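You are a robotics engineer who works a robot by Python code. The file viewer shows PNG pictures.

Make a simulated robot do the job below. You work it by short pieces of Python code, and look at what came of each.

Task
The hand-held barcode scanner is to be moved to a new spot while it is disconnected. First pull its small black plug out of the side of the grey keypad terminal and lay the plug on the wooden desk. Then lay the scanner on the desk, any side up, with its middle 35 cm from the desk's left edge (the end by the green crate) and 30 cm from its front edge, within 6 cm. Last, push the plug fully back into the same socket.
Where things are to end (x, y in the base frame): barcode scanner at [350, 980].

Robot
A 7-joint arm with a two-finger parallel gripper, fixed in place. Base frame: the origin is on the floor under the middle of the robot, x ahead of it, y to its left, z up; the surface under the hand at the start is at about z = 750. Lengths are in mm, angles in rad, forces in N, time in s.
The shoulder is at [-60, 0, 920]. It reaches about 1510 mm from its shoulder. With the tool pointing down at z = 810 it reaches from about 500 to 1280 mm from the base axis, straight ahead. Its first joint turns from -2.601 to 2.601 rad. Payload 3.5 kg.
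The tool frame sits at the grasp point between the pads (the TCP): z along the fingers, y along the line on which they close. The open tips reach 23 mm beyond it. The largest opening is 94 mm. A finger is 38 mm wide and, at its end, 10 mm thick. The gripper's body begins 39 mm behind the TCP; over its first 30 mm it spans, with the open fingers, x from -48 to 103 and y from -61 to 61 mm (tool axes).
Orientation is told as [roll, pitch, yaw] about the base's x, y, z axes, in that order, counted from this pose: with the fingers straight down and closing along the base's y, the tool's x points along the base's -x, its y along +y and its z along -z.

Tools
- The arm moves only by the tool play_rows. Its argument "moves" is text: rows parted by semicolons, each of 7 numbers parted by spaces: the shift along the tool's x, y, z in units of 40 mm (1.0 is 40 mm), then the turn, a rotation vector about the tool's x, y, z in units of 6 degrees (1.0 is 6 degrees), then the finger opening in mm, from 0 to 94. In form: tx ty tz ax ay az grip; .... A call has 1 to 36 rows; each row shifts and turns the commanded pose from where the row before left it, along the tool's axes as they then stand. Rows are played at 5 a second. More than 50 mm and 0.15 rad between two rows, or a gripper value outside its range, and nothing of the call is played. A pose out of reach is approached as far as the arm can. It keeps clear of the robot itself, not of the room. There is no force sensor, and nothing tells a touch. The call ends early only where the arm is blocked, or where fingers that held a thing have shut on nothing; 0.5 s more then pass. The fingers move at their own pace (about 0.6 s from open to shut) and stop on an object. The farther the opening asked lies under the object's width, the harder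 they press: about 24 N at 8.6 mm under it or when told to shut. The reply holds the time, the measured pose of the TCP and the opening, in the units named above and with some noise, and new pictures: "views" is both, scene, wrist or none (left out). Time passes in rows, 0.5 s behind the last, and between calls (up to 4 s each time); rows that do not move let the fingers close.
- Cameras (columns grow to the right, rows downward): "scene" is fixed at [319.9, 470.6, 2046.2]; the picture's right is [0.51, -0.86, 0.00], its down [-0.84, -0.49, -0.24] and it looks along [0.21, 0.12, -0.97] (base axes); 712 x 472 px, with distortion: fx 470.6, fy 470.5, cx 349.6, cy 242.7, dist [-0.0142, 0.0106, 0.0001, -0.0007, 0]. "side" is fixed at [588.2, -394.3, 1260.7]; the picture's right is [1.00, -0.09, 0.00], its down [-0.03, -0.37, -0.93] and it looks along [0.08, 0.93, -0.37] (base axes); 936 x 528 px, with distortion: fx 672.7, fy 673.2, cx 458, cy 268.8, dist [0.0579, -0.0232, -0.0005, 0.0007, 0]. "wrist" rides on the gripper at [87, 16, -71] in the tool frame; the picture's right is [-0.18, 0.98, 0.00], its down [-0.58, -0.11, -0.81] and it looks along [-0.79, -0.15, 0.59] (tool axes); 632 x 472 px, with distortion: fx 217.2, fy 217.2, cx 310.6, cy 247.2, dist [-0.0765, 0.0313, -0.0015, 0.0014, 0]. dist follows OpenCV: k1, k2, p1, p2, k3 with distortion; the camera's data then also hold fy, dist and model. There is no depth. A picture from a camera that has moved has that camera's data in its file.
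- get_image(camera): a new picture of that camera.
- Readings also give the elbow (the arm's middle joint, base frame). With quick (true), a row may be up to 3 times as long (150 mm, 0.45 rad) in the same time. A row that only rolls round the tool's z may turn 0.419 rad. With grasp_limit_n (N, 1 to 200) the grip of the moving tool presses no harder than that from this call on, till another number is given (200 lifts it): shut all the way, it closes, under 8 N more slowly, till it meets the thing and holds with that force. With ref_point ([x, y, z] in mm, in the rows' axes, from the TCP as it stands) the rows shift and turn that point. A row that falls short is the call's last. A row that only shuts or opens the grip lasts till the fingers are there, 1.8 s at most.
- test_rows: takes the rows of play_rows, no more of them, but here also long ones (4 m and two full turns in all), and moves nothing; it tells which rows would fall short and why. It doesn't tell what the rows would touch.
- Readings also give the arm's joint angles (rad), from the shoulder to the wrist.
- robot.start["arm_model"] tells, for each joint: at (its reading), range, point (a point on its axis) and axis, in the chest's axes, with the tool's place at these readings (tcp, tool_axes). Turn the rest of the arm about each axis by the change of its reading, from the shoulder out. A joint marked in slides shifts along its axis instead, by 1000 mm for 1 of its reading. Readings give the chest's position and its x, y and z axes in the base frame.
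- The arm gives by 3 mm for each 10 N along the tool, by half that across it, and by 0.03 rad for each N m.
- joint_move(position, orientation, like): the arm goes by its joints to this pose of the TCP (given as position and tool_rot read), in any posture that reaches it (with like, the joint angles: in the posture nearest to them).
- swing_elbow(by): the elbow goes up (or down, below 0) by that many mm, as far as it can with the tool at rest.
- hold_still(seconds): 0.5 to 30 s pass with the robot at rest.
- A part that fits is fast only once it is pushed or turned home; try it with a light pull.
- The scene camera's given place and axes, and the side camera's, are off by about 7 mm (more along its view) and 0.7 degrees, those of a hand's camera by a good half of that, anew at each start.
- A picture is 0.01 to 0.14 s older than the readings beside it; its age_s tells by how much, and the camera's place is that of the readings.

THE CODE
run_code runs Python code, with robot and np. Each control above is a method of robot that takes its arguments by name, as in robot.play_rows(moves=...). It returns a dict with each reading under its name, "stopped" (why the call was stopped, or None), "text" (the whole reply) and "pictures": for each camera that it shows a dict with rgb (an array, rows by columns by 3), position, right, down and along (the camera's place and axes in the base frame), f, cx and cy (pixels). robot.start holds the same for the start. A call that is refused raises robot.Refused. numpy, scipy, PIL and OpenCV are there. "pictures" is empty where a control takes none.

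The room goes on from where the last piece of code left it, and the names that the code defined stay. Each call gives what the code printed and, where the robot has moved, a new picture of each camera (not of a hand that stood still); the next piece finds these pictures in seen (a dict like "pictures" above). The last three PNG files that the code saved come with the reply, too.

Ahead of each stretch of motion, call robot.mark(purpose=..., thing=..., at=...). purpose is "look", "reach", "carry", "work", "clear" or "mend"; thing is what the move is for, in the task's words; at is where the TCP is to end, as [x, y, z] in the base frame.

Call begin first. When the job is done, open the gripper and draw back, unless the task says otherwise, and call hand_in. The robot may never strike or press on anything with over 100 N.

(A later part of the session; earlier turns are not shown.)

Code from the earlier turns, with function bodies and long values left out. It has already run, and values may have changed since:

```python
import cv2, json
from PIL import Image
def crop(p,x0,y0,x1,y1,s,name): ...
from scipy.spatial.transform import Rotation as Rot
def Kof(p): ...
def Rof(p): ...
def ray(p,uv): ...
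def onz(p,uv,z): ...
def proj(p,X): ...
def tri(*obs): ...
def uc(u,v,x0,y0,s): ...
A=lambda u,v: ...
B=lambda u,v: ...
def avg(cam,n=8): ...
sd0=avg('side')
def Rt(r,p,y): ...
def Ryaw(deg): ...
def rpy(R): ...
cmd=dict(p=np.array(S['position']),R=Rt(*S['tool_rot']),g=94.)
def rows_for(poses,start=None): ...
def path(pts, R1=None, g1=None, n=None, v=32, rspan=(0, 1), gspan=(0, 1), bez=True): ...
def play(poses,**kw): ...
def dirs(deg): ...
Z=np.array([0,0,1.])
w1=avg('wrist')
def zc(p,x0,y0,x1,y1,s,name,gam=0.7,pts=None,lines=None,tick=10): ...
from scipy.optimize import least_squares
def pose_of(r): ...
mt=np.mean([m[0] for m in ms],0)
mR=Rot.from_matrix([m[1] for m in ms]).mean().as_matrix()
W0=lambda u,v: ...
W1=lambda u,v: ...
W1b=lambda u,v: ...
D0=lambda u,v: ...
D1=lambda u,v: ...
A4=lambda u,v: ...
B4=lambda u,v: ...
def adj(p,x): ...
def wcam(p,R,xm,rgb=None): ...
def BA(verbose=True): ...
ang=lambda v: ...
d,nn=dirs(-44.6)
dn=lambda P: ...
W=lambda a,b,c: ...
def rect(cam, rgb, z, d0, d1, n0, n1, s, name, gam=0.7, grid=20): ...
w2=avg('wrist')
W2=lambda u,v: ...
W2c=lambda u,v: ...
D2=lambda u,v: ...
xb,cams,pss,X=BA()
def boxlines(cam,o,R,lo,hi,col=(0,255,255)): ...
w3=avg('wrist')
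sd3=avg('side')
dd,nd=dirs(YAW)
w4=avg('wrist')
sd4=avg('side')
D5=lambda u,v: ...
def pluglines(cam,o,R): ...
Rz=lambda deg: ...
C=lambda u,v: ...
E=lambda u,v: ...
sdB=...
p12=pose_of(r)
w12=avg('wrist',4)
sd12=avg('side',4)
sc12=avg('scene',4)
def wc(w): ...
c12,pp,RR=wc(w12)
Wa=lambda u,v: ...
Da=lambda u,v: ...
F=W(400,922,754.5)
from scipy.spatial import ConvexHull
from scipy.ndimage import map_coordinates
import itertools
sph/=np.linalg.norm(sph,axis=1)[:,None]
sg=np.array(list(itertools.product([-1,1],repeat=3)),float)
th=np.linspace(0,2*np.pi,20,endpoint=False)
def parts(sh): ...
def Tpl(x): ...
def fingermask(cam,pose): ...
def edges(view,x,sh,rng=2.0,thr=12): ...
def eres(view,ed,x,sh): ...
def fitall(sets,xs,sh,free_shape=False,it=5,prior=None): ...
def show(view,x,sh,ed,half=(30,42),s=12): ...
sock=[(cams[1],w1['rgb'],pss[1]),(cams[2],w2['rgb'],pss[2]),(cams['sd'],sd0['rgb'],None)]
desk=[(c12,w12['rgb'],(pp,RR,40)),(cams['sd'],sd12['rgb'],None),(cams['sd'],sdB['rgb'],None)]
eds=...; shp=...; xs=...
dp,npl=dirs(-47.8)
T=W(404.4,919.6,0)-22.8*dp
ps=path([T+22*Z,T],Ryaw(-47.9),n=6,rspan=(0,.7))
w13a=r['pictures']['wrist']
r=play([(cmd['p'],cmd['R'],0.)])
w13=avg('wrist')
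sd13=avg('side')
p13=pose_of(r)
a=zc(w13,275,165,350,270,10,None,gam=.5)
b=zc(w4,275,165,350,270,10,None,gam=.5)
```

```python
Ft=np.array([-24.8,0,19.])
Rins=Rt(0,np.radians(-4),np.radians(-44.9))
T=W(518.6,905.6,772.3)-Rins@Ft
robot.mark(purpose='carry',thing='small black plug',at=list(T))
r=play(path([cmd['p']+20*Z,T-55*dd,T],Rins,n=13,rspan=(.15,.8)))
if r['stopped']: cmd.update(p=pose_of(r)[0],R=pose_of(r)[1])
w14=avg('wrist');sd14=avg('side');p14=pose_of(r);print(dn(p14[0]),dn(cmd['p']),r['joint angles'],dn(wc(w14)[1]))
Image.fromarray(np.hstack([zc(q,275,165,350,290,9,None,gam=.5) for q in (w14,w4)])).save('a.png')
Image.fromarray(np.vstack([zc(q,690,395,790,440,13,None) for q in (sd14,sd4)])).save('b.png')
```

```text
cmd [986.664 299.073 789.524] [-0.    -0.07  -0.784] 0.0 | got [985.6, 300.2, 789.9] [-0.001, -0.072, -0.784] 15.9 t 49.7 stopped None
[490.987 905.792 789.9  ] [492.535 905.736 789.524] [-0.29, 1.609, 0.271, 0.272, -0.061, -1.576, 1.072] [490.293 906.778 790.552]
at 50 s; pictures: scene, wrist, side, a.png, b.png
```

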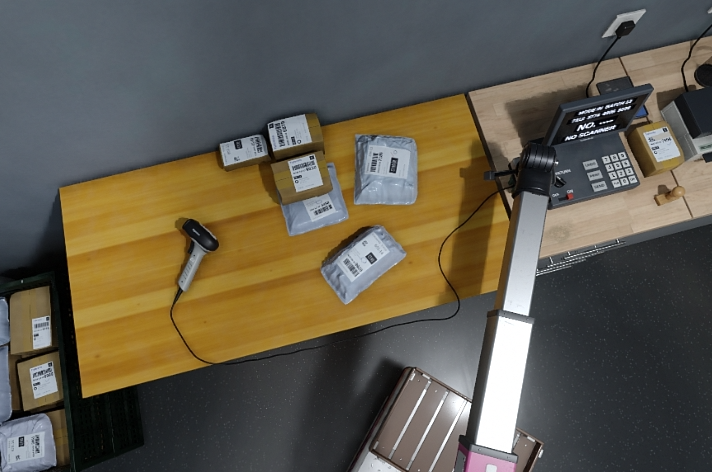

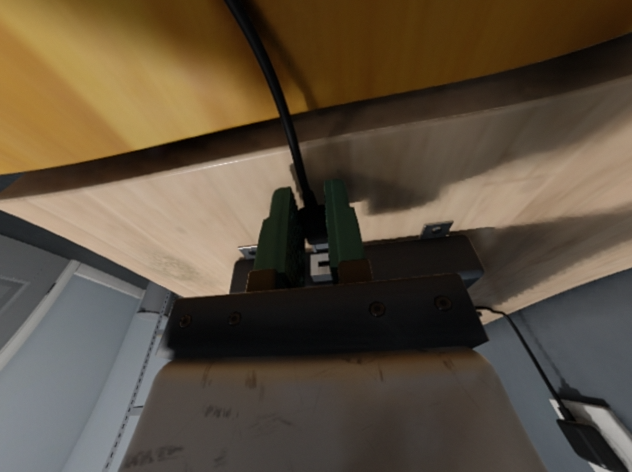

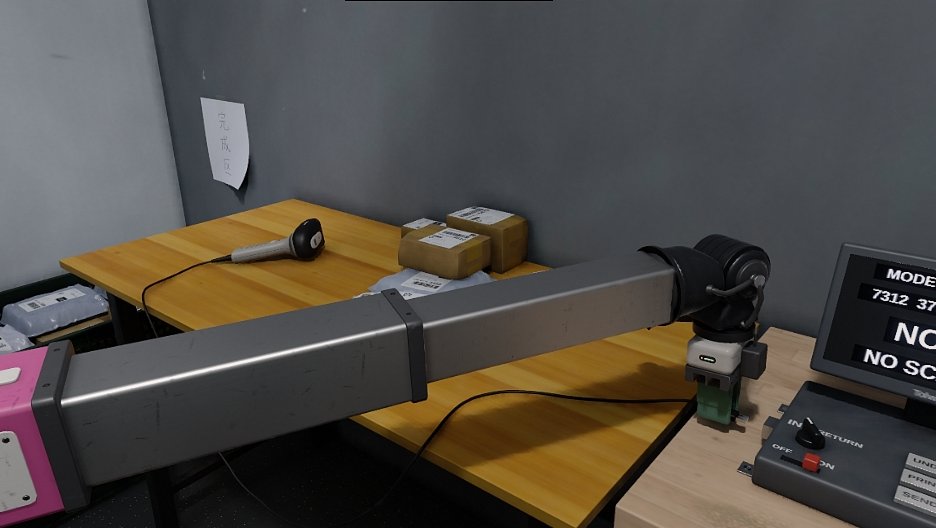

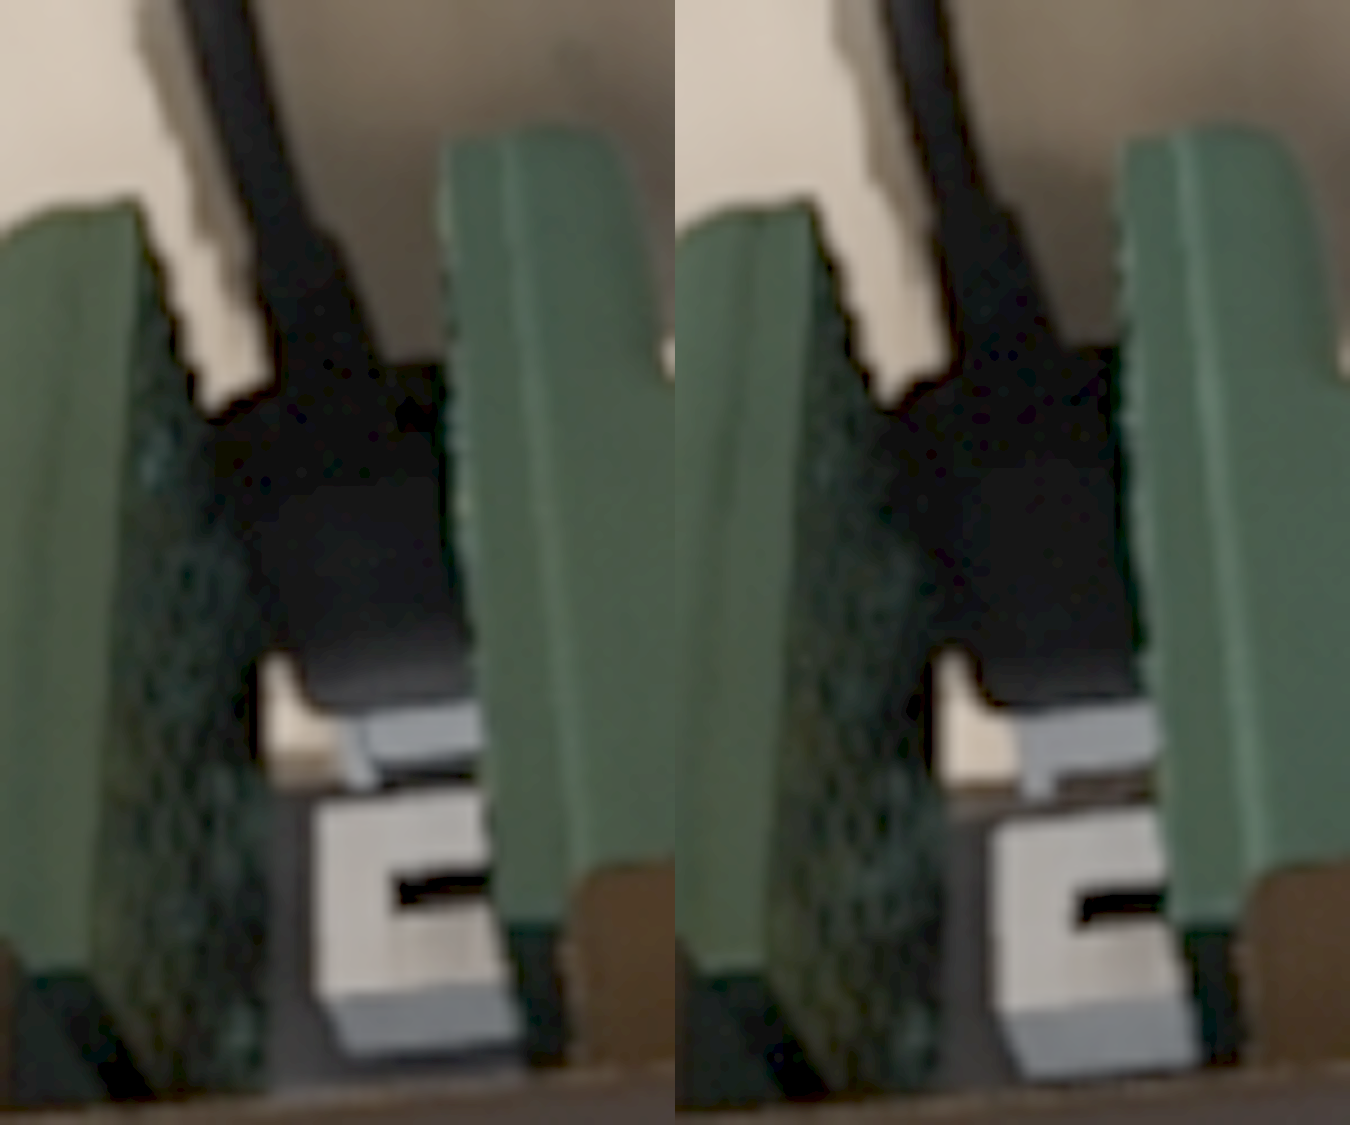

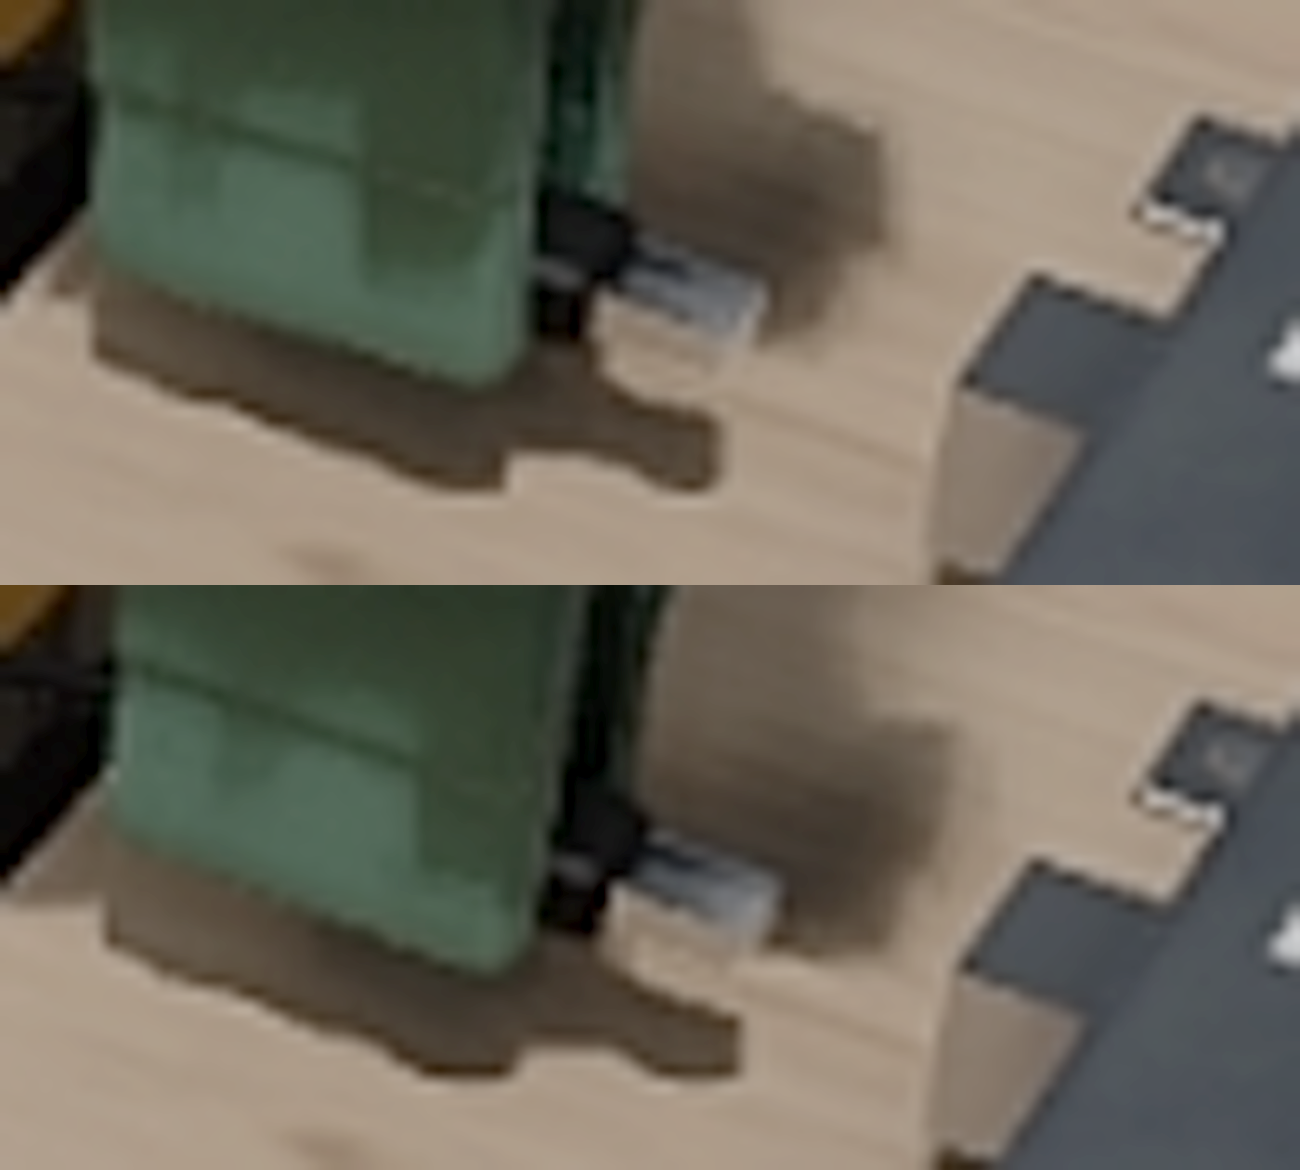

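```python
def shift(a,b,box,s=8,m=4,off=(0,0)):
    x0,y0,x1,y1=box;up=lambda im:cv2.resize(im.astype(np.float32),None,fx=s,fy=s,interpolation=cv2.INTER_CUBIC)
    t=up(a['rgb'][y0:y1,x0:x1]);I=up(b['rgb'][y0-m+off[1]:y1+m+off[1],x0-m+off[0]:x1+m+off[0]]);_,mx,_,l=cv2.minMaxLoc(cv2.matchTemplate(I,t,cv2.TM_CCOEFF_NORMED));return np.array(l)/s-m+off,round(mx,3)
print('plug in side 4->14',shift(sd4,sd14,(733,412,751,424)))
P=W(524,906.3,772.7);J=np.array([proj(cams['sd'],P+e)[0]-proj(cams['sd'],P)[0] for e in (d,nn,Z)]).T;print(J)
Image.fromarray(np.hstack([zc(q,300,232,338,290,18,None,gam=1) for q in (w14,w4)])).save('a.png')
Image.fromarray(np.vstack([zc(q,205,185,505,295,4,None,gam=.7) for q in (w14,w4,w3)])).save('b.png')
for w in (w3,w4,w14):
    c,p,R=wc(w);print(dn(p),np.degrees(rpy(R)),dn(p+R@Ft),proj(c,[X[k] for k in ('skL','skLb','s2','t2a','t2b','s1')]).round(1).tolist())
```

```text
plug in side 4->14 (array([-1.  , -0.75]), 0.962)
[[ 0.848  0.273  0.114]
 [ 0.3   -0.367 -0.691]]
[522.472 906.68  791.955] [  0.196  -0.112 -44.802] [547.309 906.657 773.003] [[301.5, 255.0], [305.5, 265.5], [447.6, 204.8], [433.8, 198.1], [466.7, 194.0], [237.4, 233.7]]
[493.165 907.935 791.423] [  0.126  -0.145 -44.845] [518.013 907.87  772.486] [[308.6, 277.0], [311.6, 284.7], [434.9, 232.8], [422.6, 227.8], [450.9, 224.5], [251.1, 255.0]]
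[490.293 906.778 790.552] [ -0.069  -4.095 -44.774] [516.387 906.676 773.372] [[310.6, 274.5], [313.4, 281.1], [435.2, 230.0], [423.3, 225.3], [451.3, 222.2], [253.0, 251.6]]
at 50 s; pictures: a.png, b.png
```

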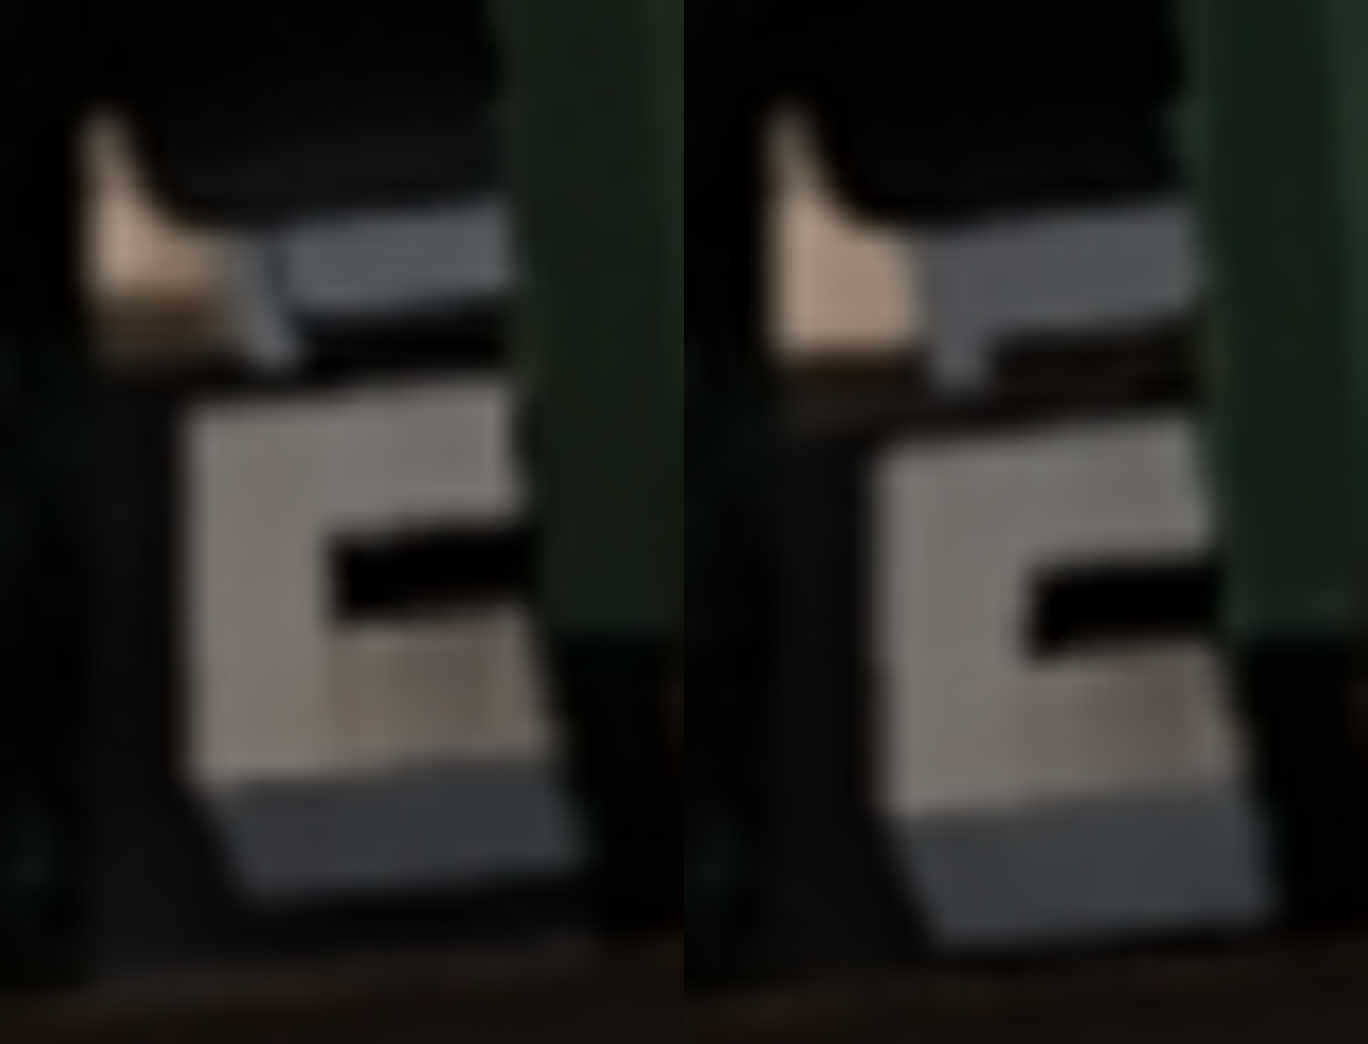

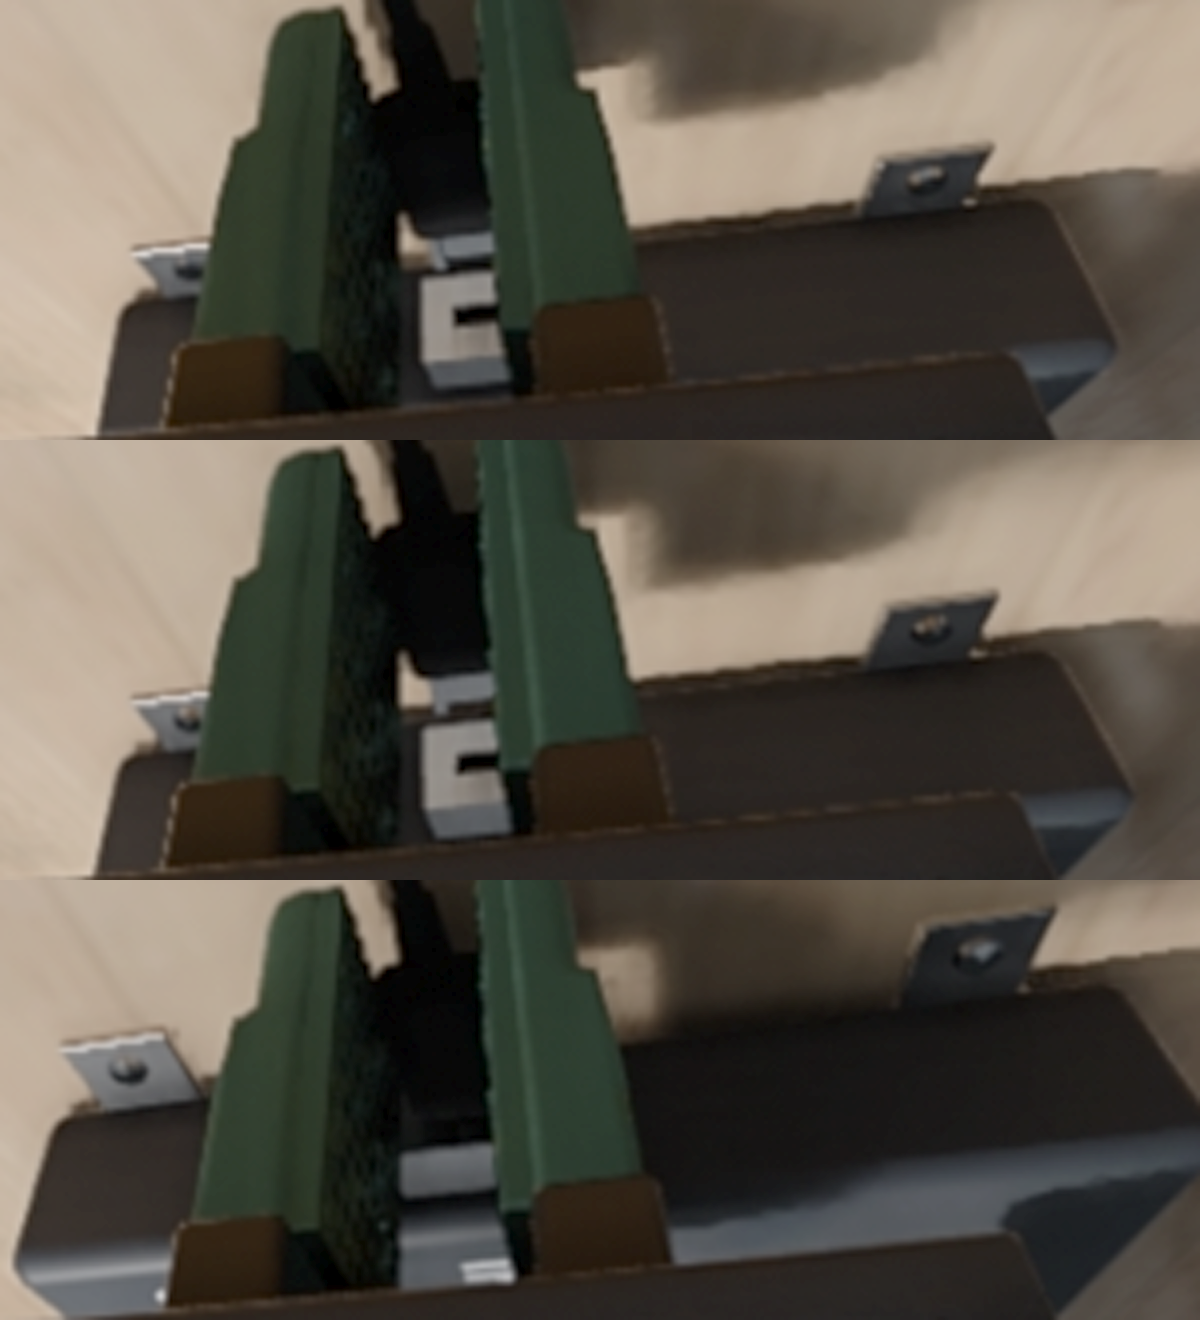

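```python
def pnp(w,obs):
    c,p,R=wc(w)
    def f(e):
        c=wcam(p+e[:3],Rot.from_rotvec(e[3:]).as_matrix()@R,xb[12:18])
        return np.r_[((proj(c,[X[k] for k in obs])-list(obs.values()))/.4).ravel(),e[:3]/1.5,e[3:]/.0015]
    s=least_squares(f,np.zeros(6),x_scale=[1,1,1,.002,.002,.002]);p2=p+s.x[:3];R2=Rot.from_rotvec(s.x[3:]).as_matrix()@R
    print('tcp',dn(p2),np.degrees(rpy(R2)),'face',dn(p2+R2@Ft),'cost',round(s.cost,1));return p2,R2
Q=lambda u,v:uc(u,v%440,205,185,4);Q2=lambda u,v:uc(u%684,v,300,232,18)
q14=pnp(w14,dict(t2a=Q(882,153),t2b=Q(993,144),s2=Q(926,181),s1=Q(190,271),skL=Q2(192,786),skLb=Q2(248,902)))
q4=pnp(w4,dict(t2a=Q(887,600),t2b=Q(998,592),s2=Q(931,628),s1=Q(189,720),skL=Q2(884,820),skLb=Q2(936,950)))
q3=pnp(w3,dict(t2a=Q(922,921),t2b=Q(1056,906),s2=Q(977,955),s1=Q(128,1071),t1b=Q(164,1031)))
print('finger in side 4->3',shift(sd4,sd3,(704,352,725,368),off=(27,8)), 'expected per 30mm', proj(cams['sd'],q4[0]+q4[1]@[0,-47,-68]+30*dd)-proj(cams['sd'],q4[0]+q4[1]@[0,-47,-68]),proj(cams['sd'],q4[0]+q4[1]@[0,-47,-68]))
```

```text
tcp [492.578 906.642 789.384] [  0.071  -4.092 -44.873] face [518.671 906.542 772.202] cost 17.8
tcp [495.1   906.209 790.842] [  0.249  -0.154 -44.919] face [519.951 906.153 771.908] cost 15.8
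tcp [524.209 906.134 792.177] [  0.227  -0.109 -44.832] face [549.045 906.109 773.225] cost 8.5
finger in side 4->3 (array([27.25,  7.75]), 0.946) expected per 30mm [[26.796  8.446]] [[713.62  364.851]]
at 50 s; pictures: none, as the robot has not moved
```

```python
Fc=cmd['p']+cmd['R']@Ft+14.5*dd-.3*nd+.9*Z
Rins=Rt(np.radians(.15),np.radians(-3.4),np.radians(-44.9))
T=Fc-Rins@Ft
robot.mark(purpose='work',thing='small black plug',at=list(T+16*dd))
r=play(path([T],Rins,n=4))
w15=avg('wrist');sd15=avg('side');p15=pose_of(r);print(dn(p15[0]),dn(cmd['p']),dn(wc(w15)[1]))
Image.fromarray(np.hstack([zc(q,298,225,336,283,18,None,gam=1) for q in (w15,w3)])).save('a.png')
Image.fromarray(np.vstack([zc(q,205,185,505,295,4,None,gam=.7) for q in (w15,w3)])).save('b.png')
Image.fromarray(np.vstack([zc(q,700,395,800,440,13,None) for q in (sd15,sd3)])).save('c.png')
print(shift(sd4,sd15,(733,412,750,424),off=(12,3)),shift(sd14,sd15,(732,411,749,423),off=(12,4)))
```

```text
cmd [996.835 288.479 790.696] [ 0.003 -0.059 -0.784] 0.0 | got [997.4, 291.4, 790.4] [0.002, -0.063, -0.783] 15.9 t 50.8 stopped None
[505.567 907.812 790.4  ] [507.216 905.335 790.696] [506.867 908.344 790.914]
(array([12.125,  3.125]), 0.938) (array([12.875,  3.75 ]), 0.922)
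at 51 s; pictures: scene, wrist, side, a.png, b.png, c.png
```

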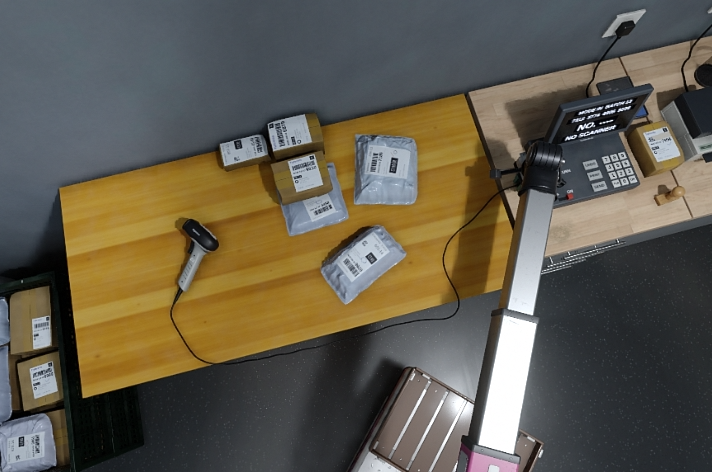

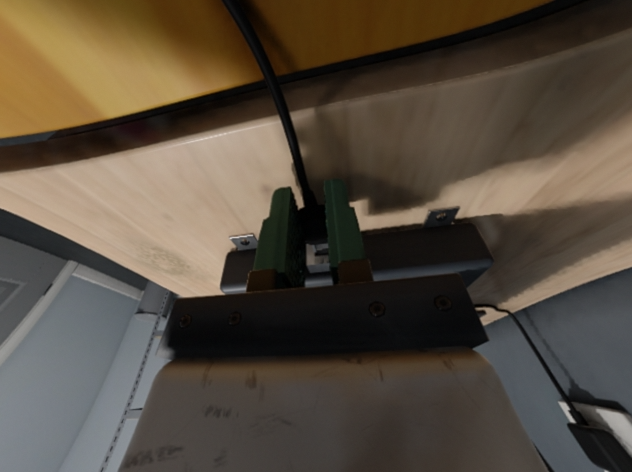

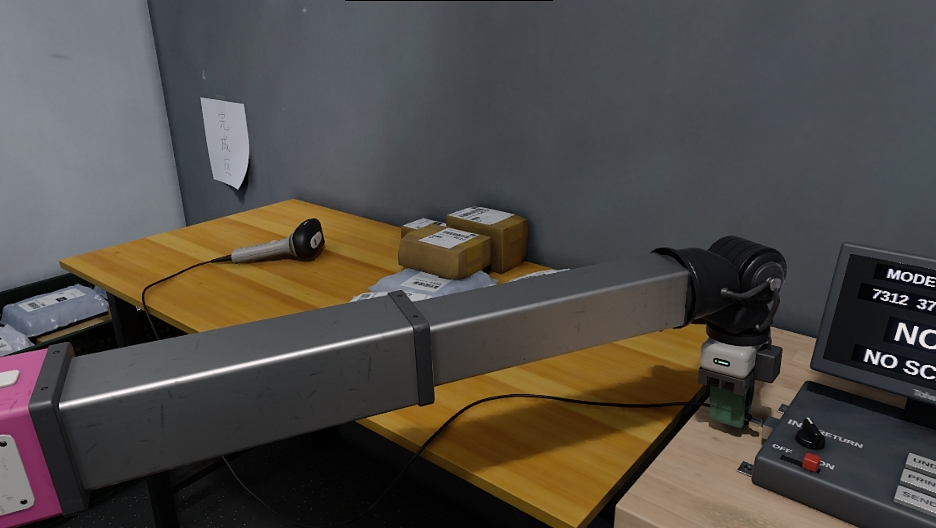

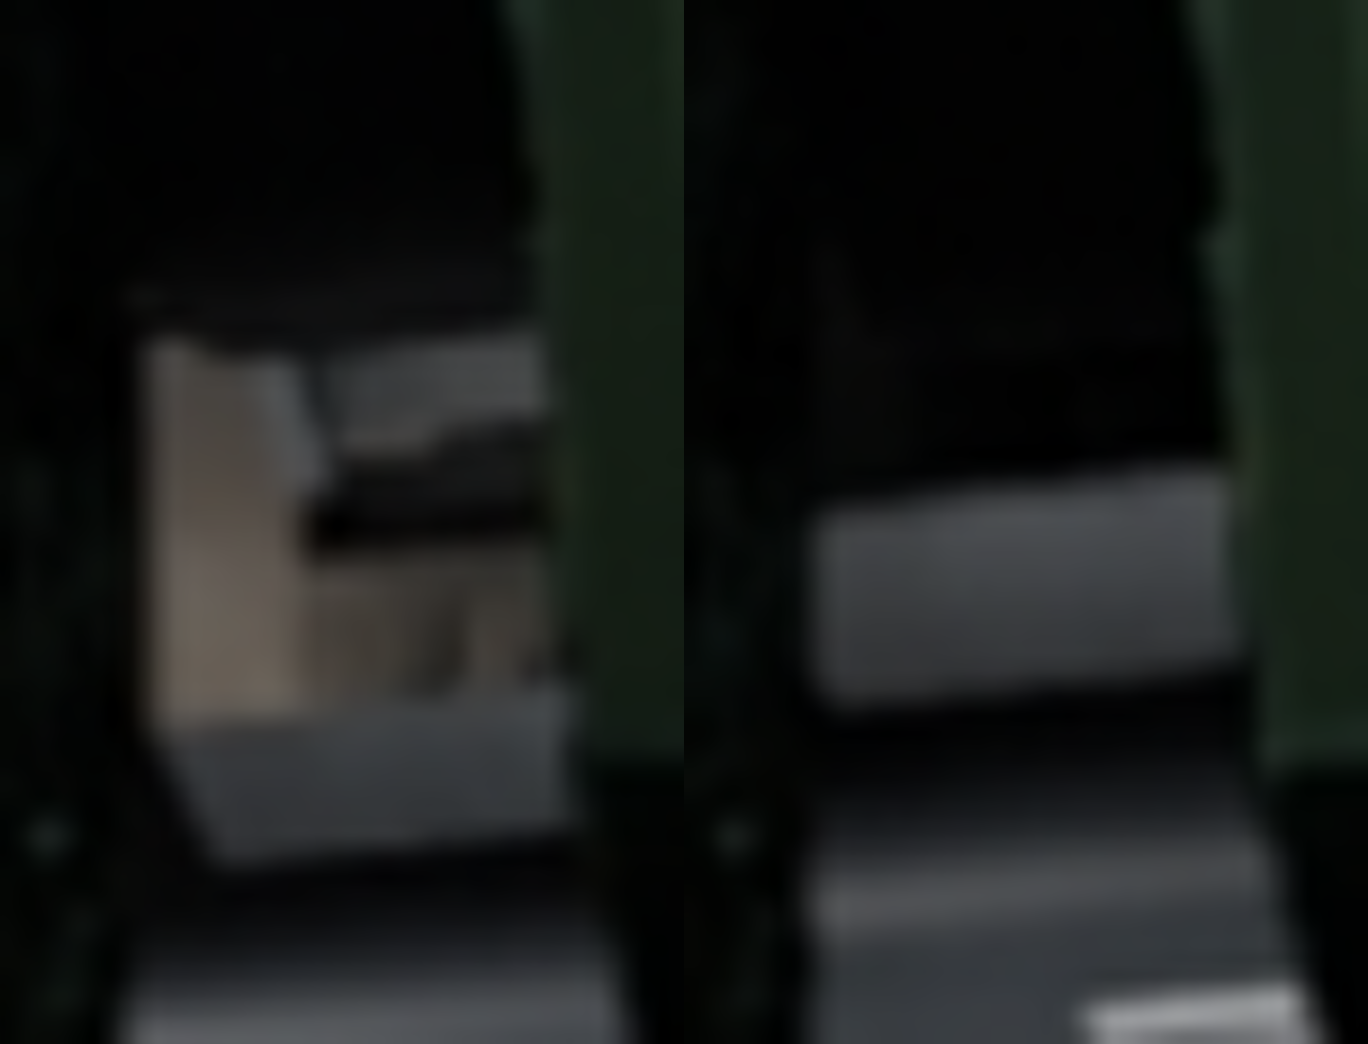

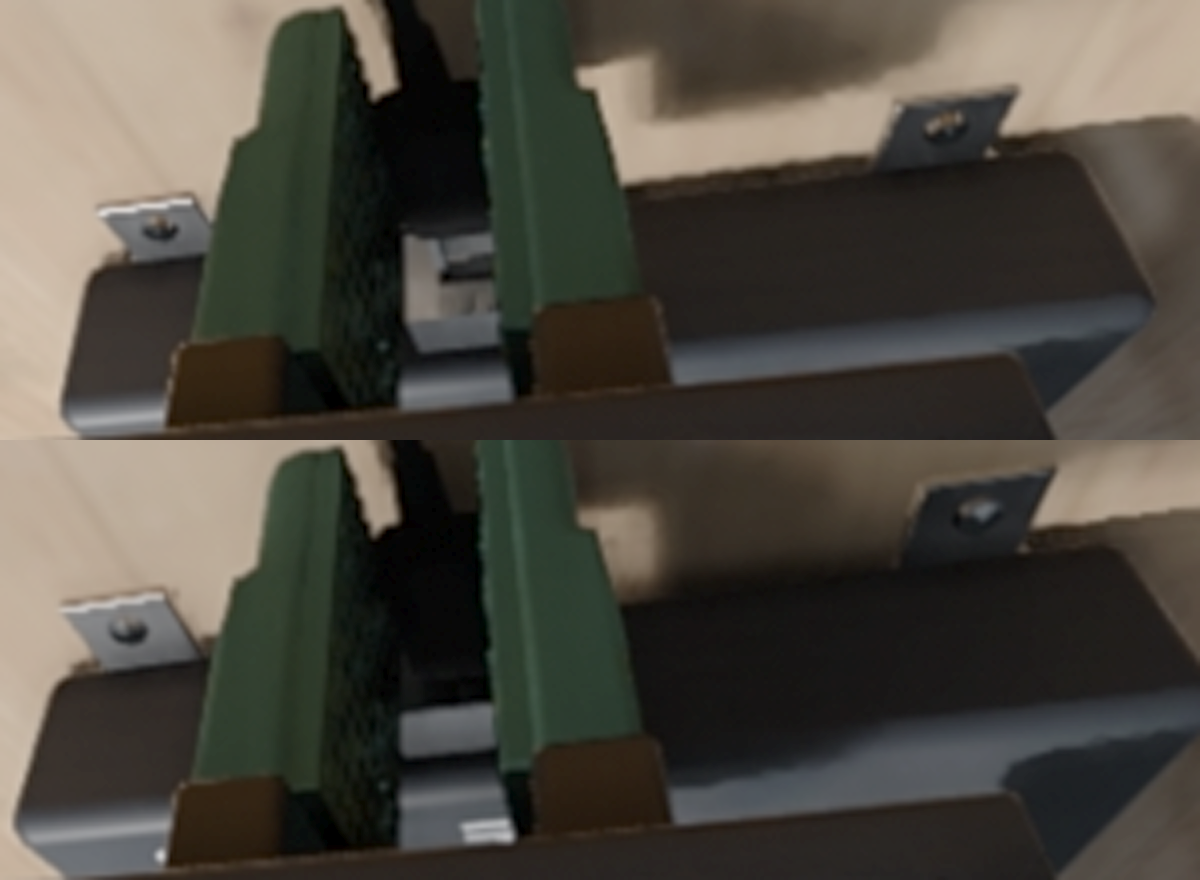

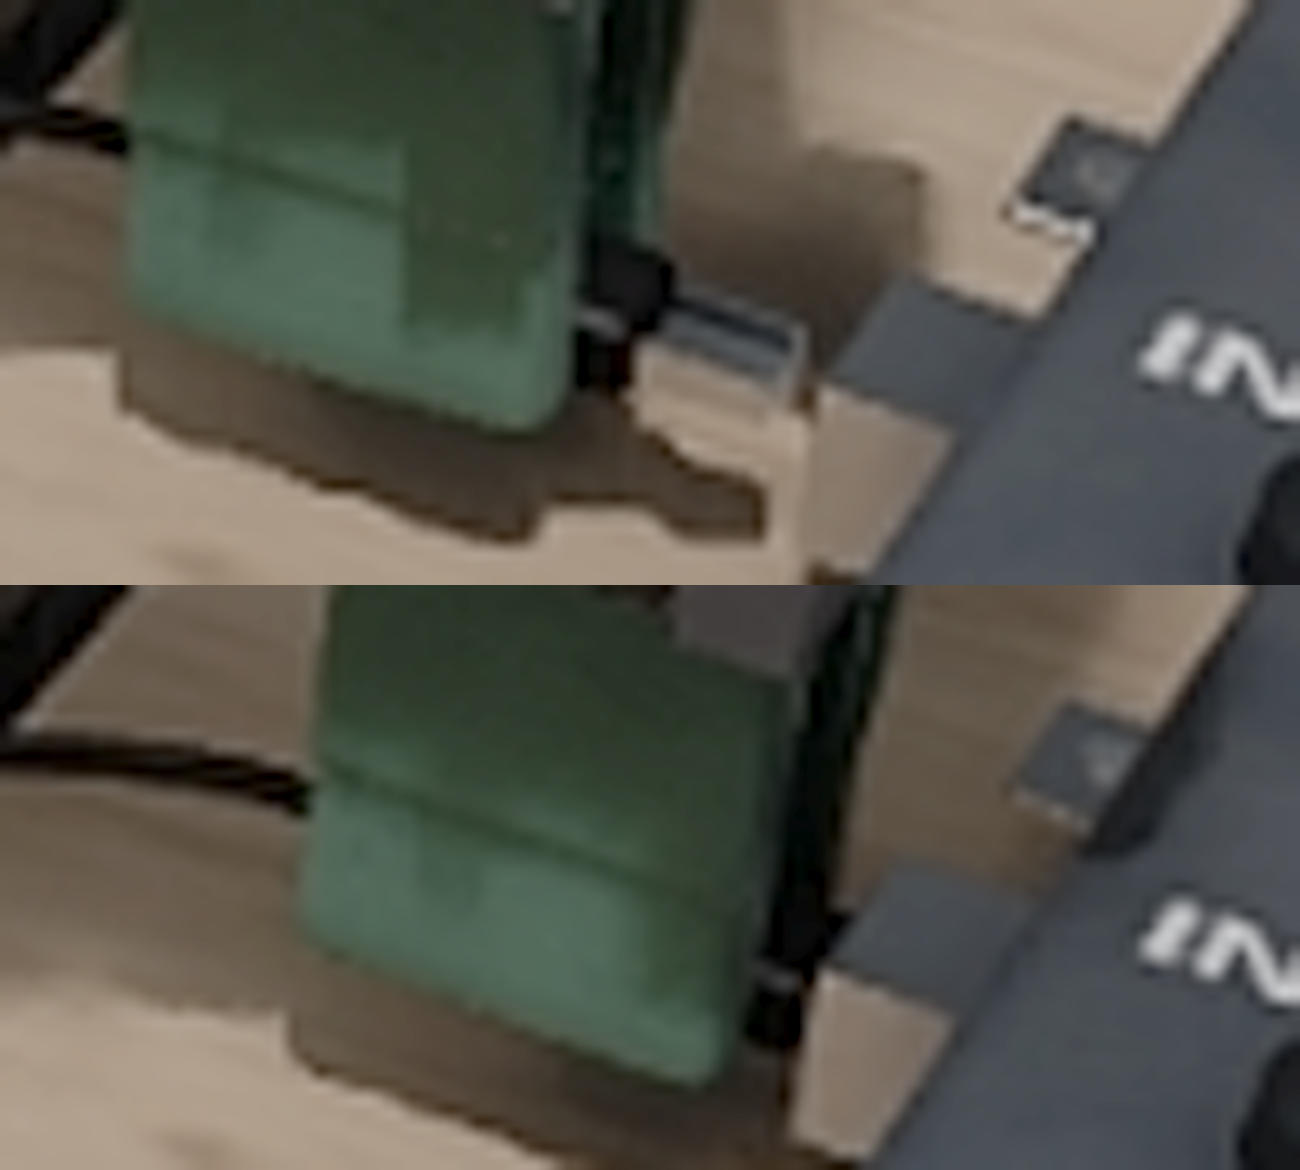

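```python
Q3=lambda u,v:uc(u%684,v,298,225,18)
q15=pnp(w15,dict(t2a=Q(897,100),t2b=Q(1019,86),s2=Q(944,127),s1=Q(159,227),t1b=Q(192,195),skL=Q3(150,735),skLb=Q3(220,870)))
c15=wcam(*q15,xb[12:18])
def ond(c,uv,dv):
    o,e=ray(c,uv);return dn(o+e*(dv-o@d)/(e@d))
print('slot top-left now',ond(c15,Q3(303,562),549))
c14=wcam(*q14,xb[12:18]);print('slot 14',ond(c14,Q2(332,624),549),ond(c14,Q2(328,540),549),'housing bottom',ond(c14,Q2(186,408),549))
print('tip top-left',ond(c15,Q3(295,497),545.3))
# plug's highlight line, now and seated
for q,cols in ((sd15,range(744,749)),(sd3,range(757,762)),(sd0,range(744,762,2))):
    print([(u,round(float(414+np.argmax(cv2.resize(q['rgb'][414:425 if u>752 else 422,u].astype(np.float32).sum(1)[:,None],None,fx=1,fy=10,interpolation=cv2.INTER_CUBIC)[30:])/10+3-.45),1)) for u in cols])
```

```text
tcp [507.505 906.71  790.907] [  0.21   -3.673 -44.777] face [533.471 906.699 773.535] cost 12.1
slot top-left now [549.    900.396 775.783]
slot 14 [549.    900.374 775.527] [549.    900.337 771.454] housing bottom [549.    894.19  764.074]
tip top-left [545.3   900.752 775.012]
[(744, 418.8), (745, 418.9), (746, 419.2), (747, 419.8), (748, 416.8)]
[(757, 417.9), (758, 419.8), (759, 424.4), (760, 424.4), (761, 421.8)]
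[(744, 419.2), (746, 419.9), (748, 421.4), (750, 421.4), (752, 421.4), (754, 422.9), (756, 416.6), (758, 416.6), (760, 416.8)]
at 51 s; pictures: none, as the robot has not moved
```

```python
T=cmd['p']+8*dd-.3*nd-.2*Z
r=play(path([T],n=4))
w16=avg('wrist');sd16=avg('side');p16=pose_of(r);print(dn(p16[0]),dn(cmd['p']),dn(wc(w16)[1]))
Image.fromarray(np.hstack([zc(q,285,180,340,280,10,None,gam=.6) for q in (w16,w15)])).save('a.png')
Image.fromarray(np.vstack([zc(q,700,395,800,440,13,None) for q in (sd16,sd15)])).save('c.png')
print(shift(sd15,sd16,(712,355,733,370),off=(6,2)))
```

```text
cmd [1002.3    282.629  790.496] [ 0.003 -0.059 -0.784] 0.0 | got [999.8, 285.2, 790.2] [0.003, -0.058, -0.785] 15.9 t 51.8 stopped None
[511.63  905.082 790.2  ] [515.215 905.007 790.496] [512.961 905.485 792.383]
(array([4.875, 2.   ]), 0.964)
at 52 s; pictures: scene, wrist, side, a.png, c.png
```

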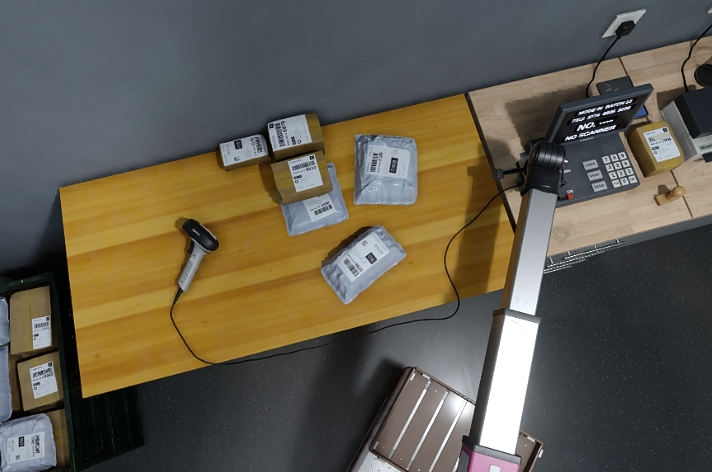

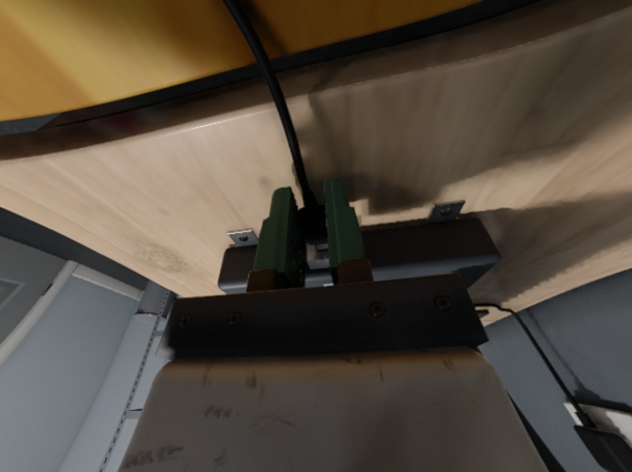

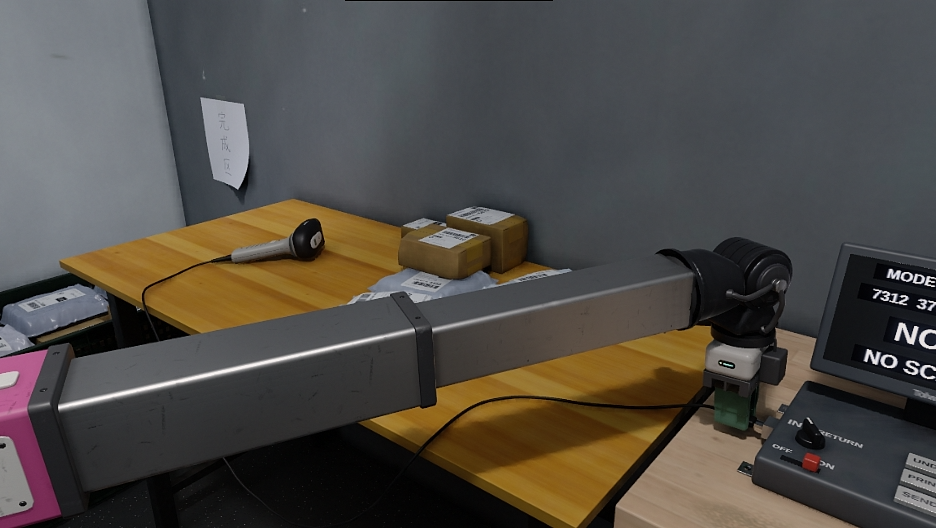

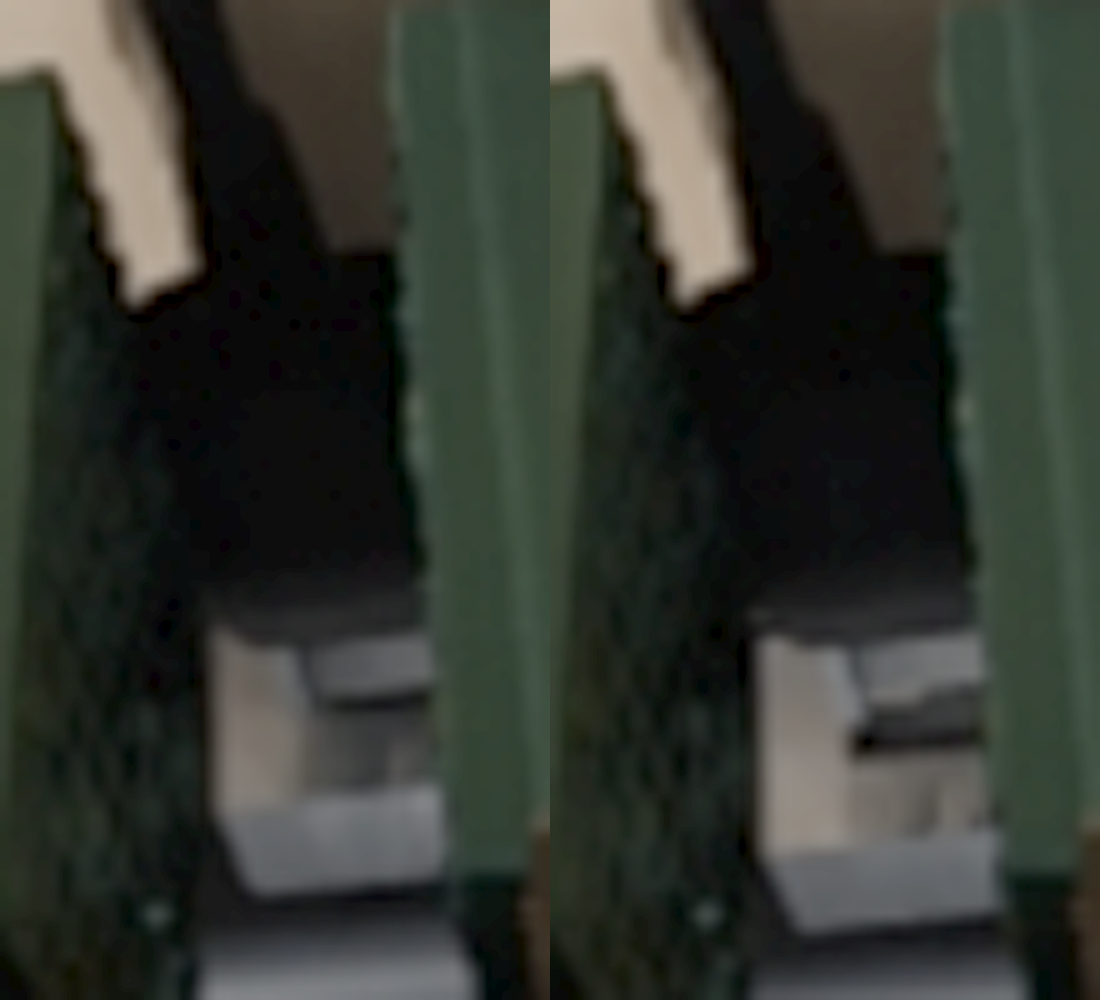

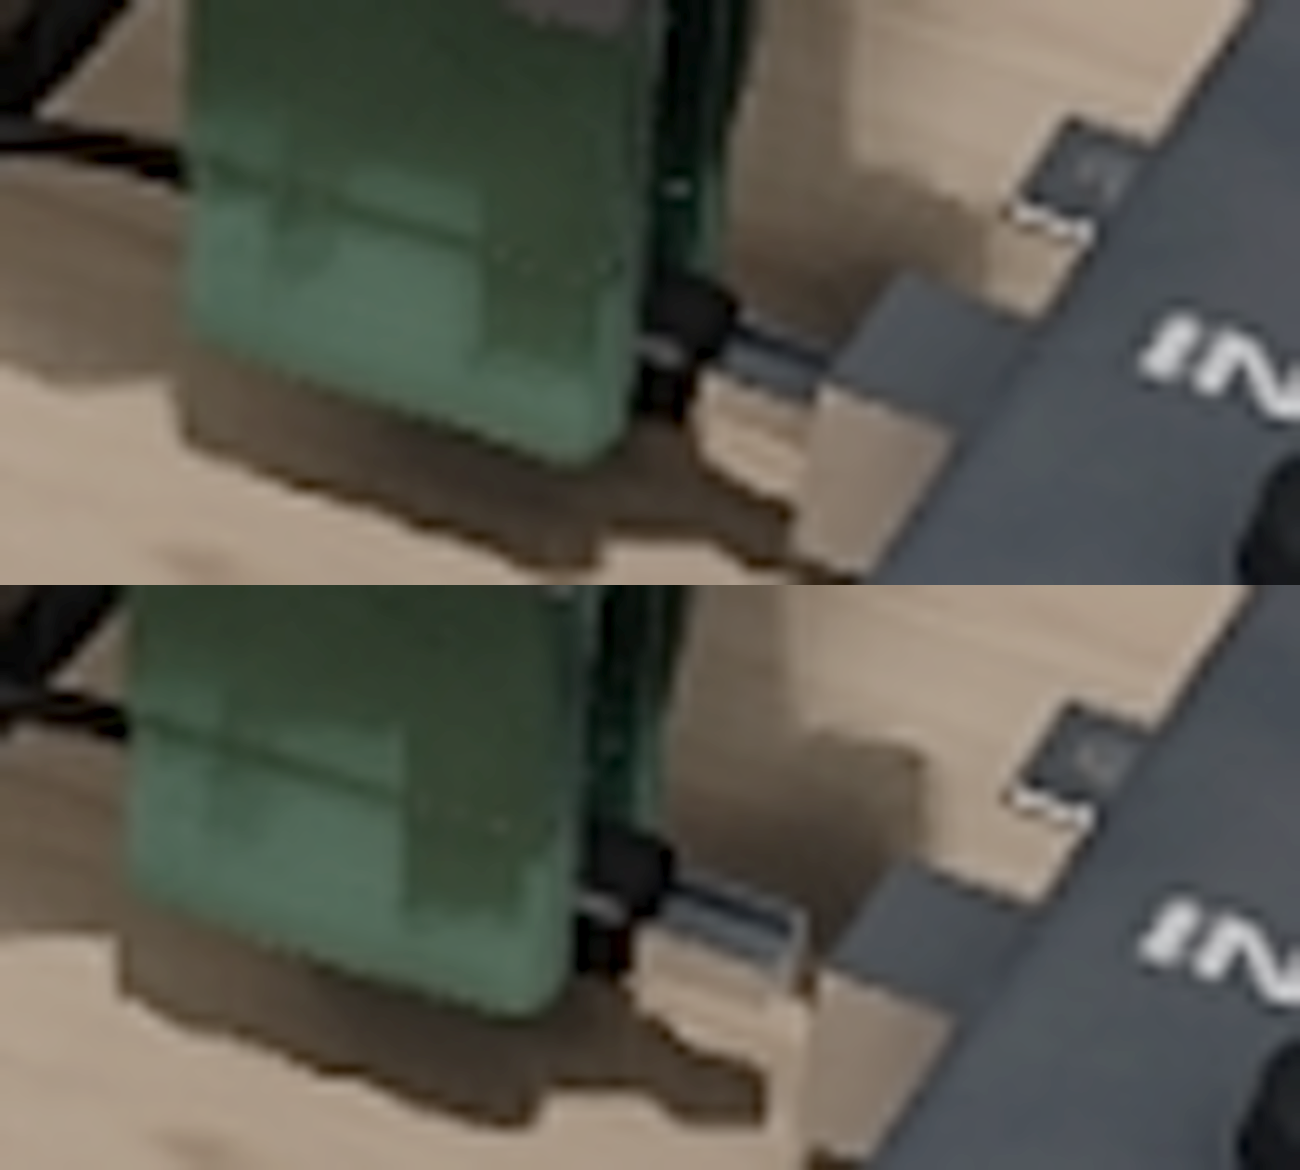

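```python
r=play(path([cmd['p']+4*dd],n=2))
sd17=avg('side',3);s,_=shift(sd16,sd17,(717,357,738,372),off=(2,1));print(s,s[0]/.89)
if s[0]/.89>2.8:
    r=play(path([cmd['p']+8*dd],n=4))
    sd17=avg('side');s,_=shift(sd16,sd17,(717,357,738,372),off=(8,3));print(s,s[0]/.89)
w17=avg('wrist');p17=pose_of(r);print(dn(p17[0]),dn(cmd['p']),dn(wc(w17)[1]))
Image.fromarray(np.hstack([zc(q,285,180,340,280,9,None,gam=.6) for q in (w17,w16,w3)])).save('a.png')
Image.fromarray(np.vstack([zc(q,700,395,800,440,13,None) for q in (sd17,sd3)])).save('c.png')
```

```text
cmd [1005.138  279.811  790.496] [ 0.003 -0.059 -0.784] 0.0 | got [1000.1, 285.1, 790.4] [0.002, -0.055, -0.785] 15.9 t 52.4 stopped None
[0.75 0.  ] 0.8426966292134831
[511.913 905.222 790.4  ] [519.215 904.993 790.496] [512.668 906.616 791.497]
at 52 s; pictures: scene, wrist, side, a.png, c.png
```

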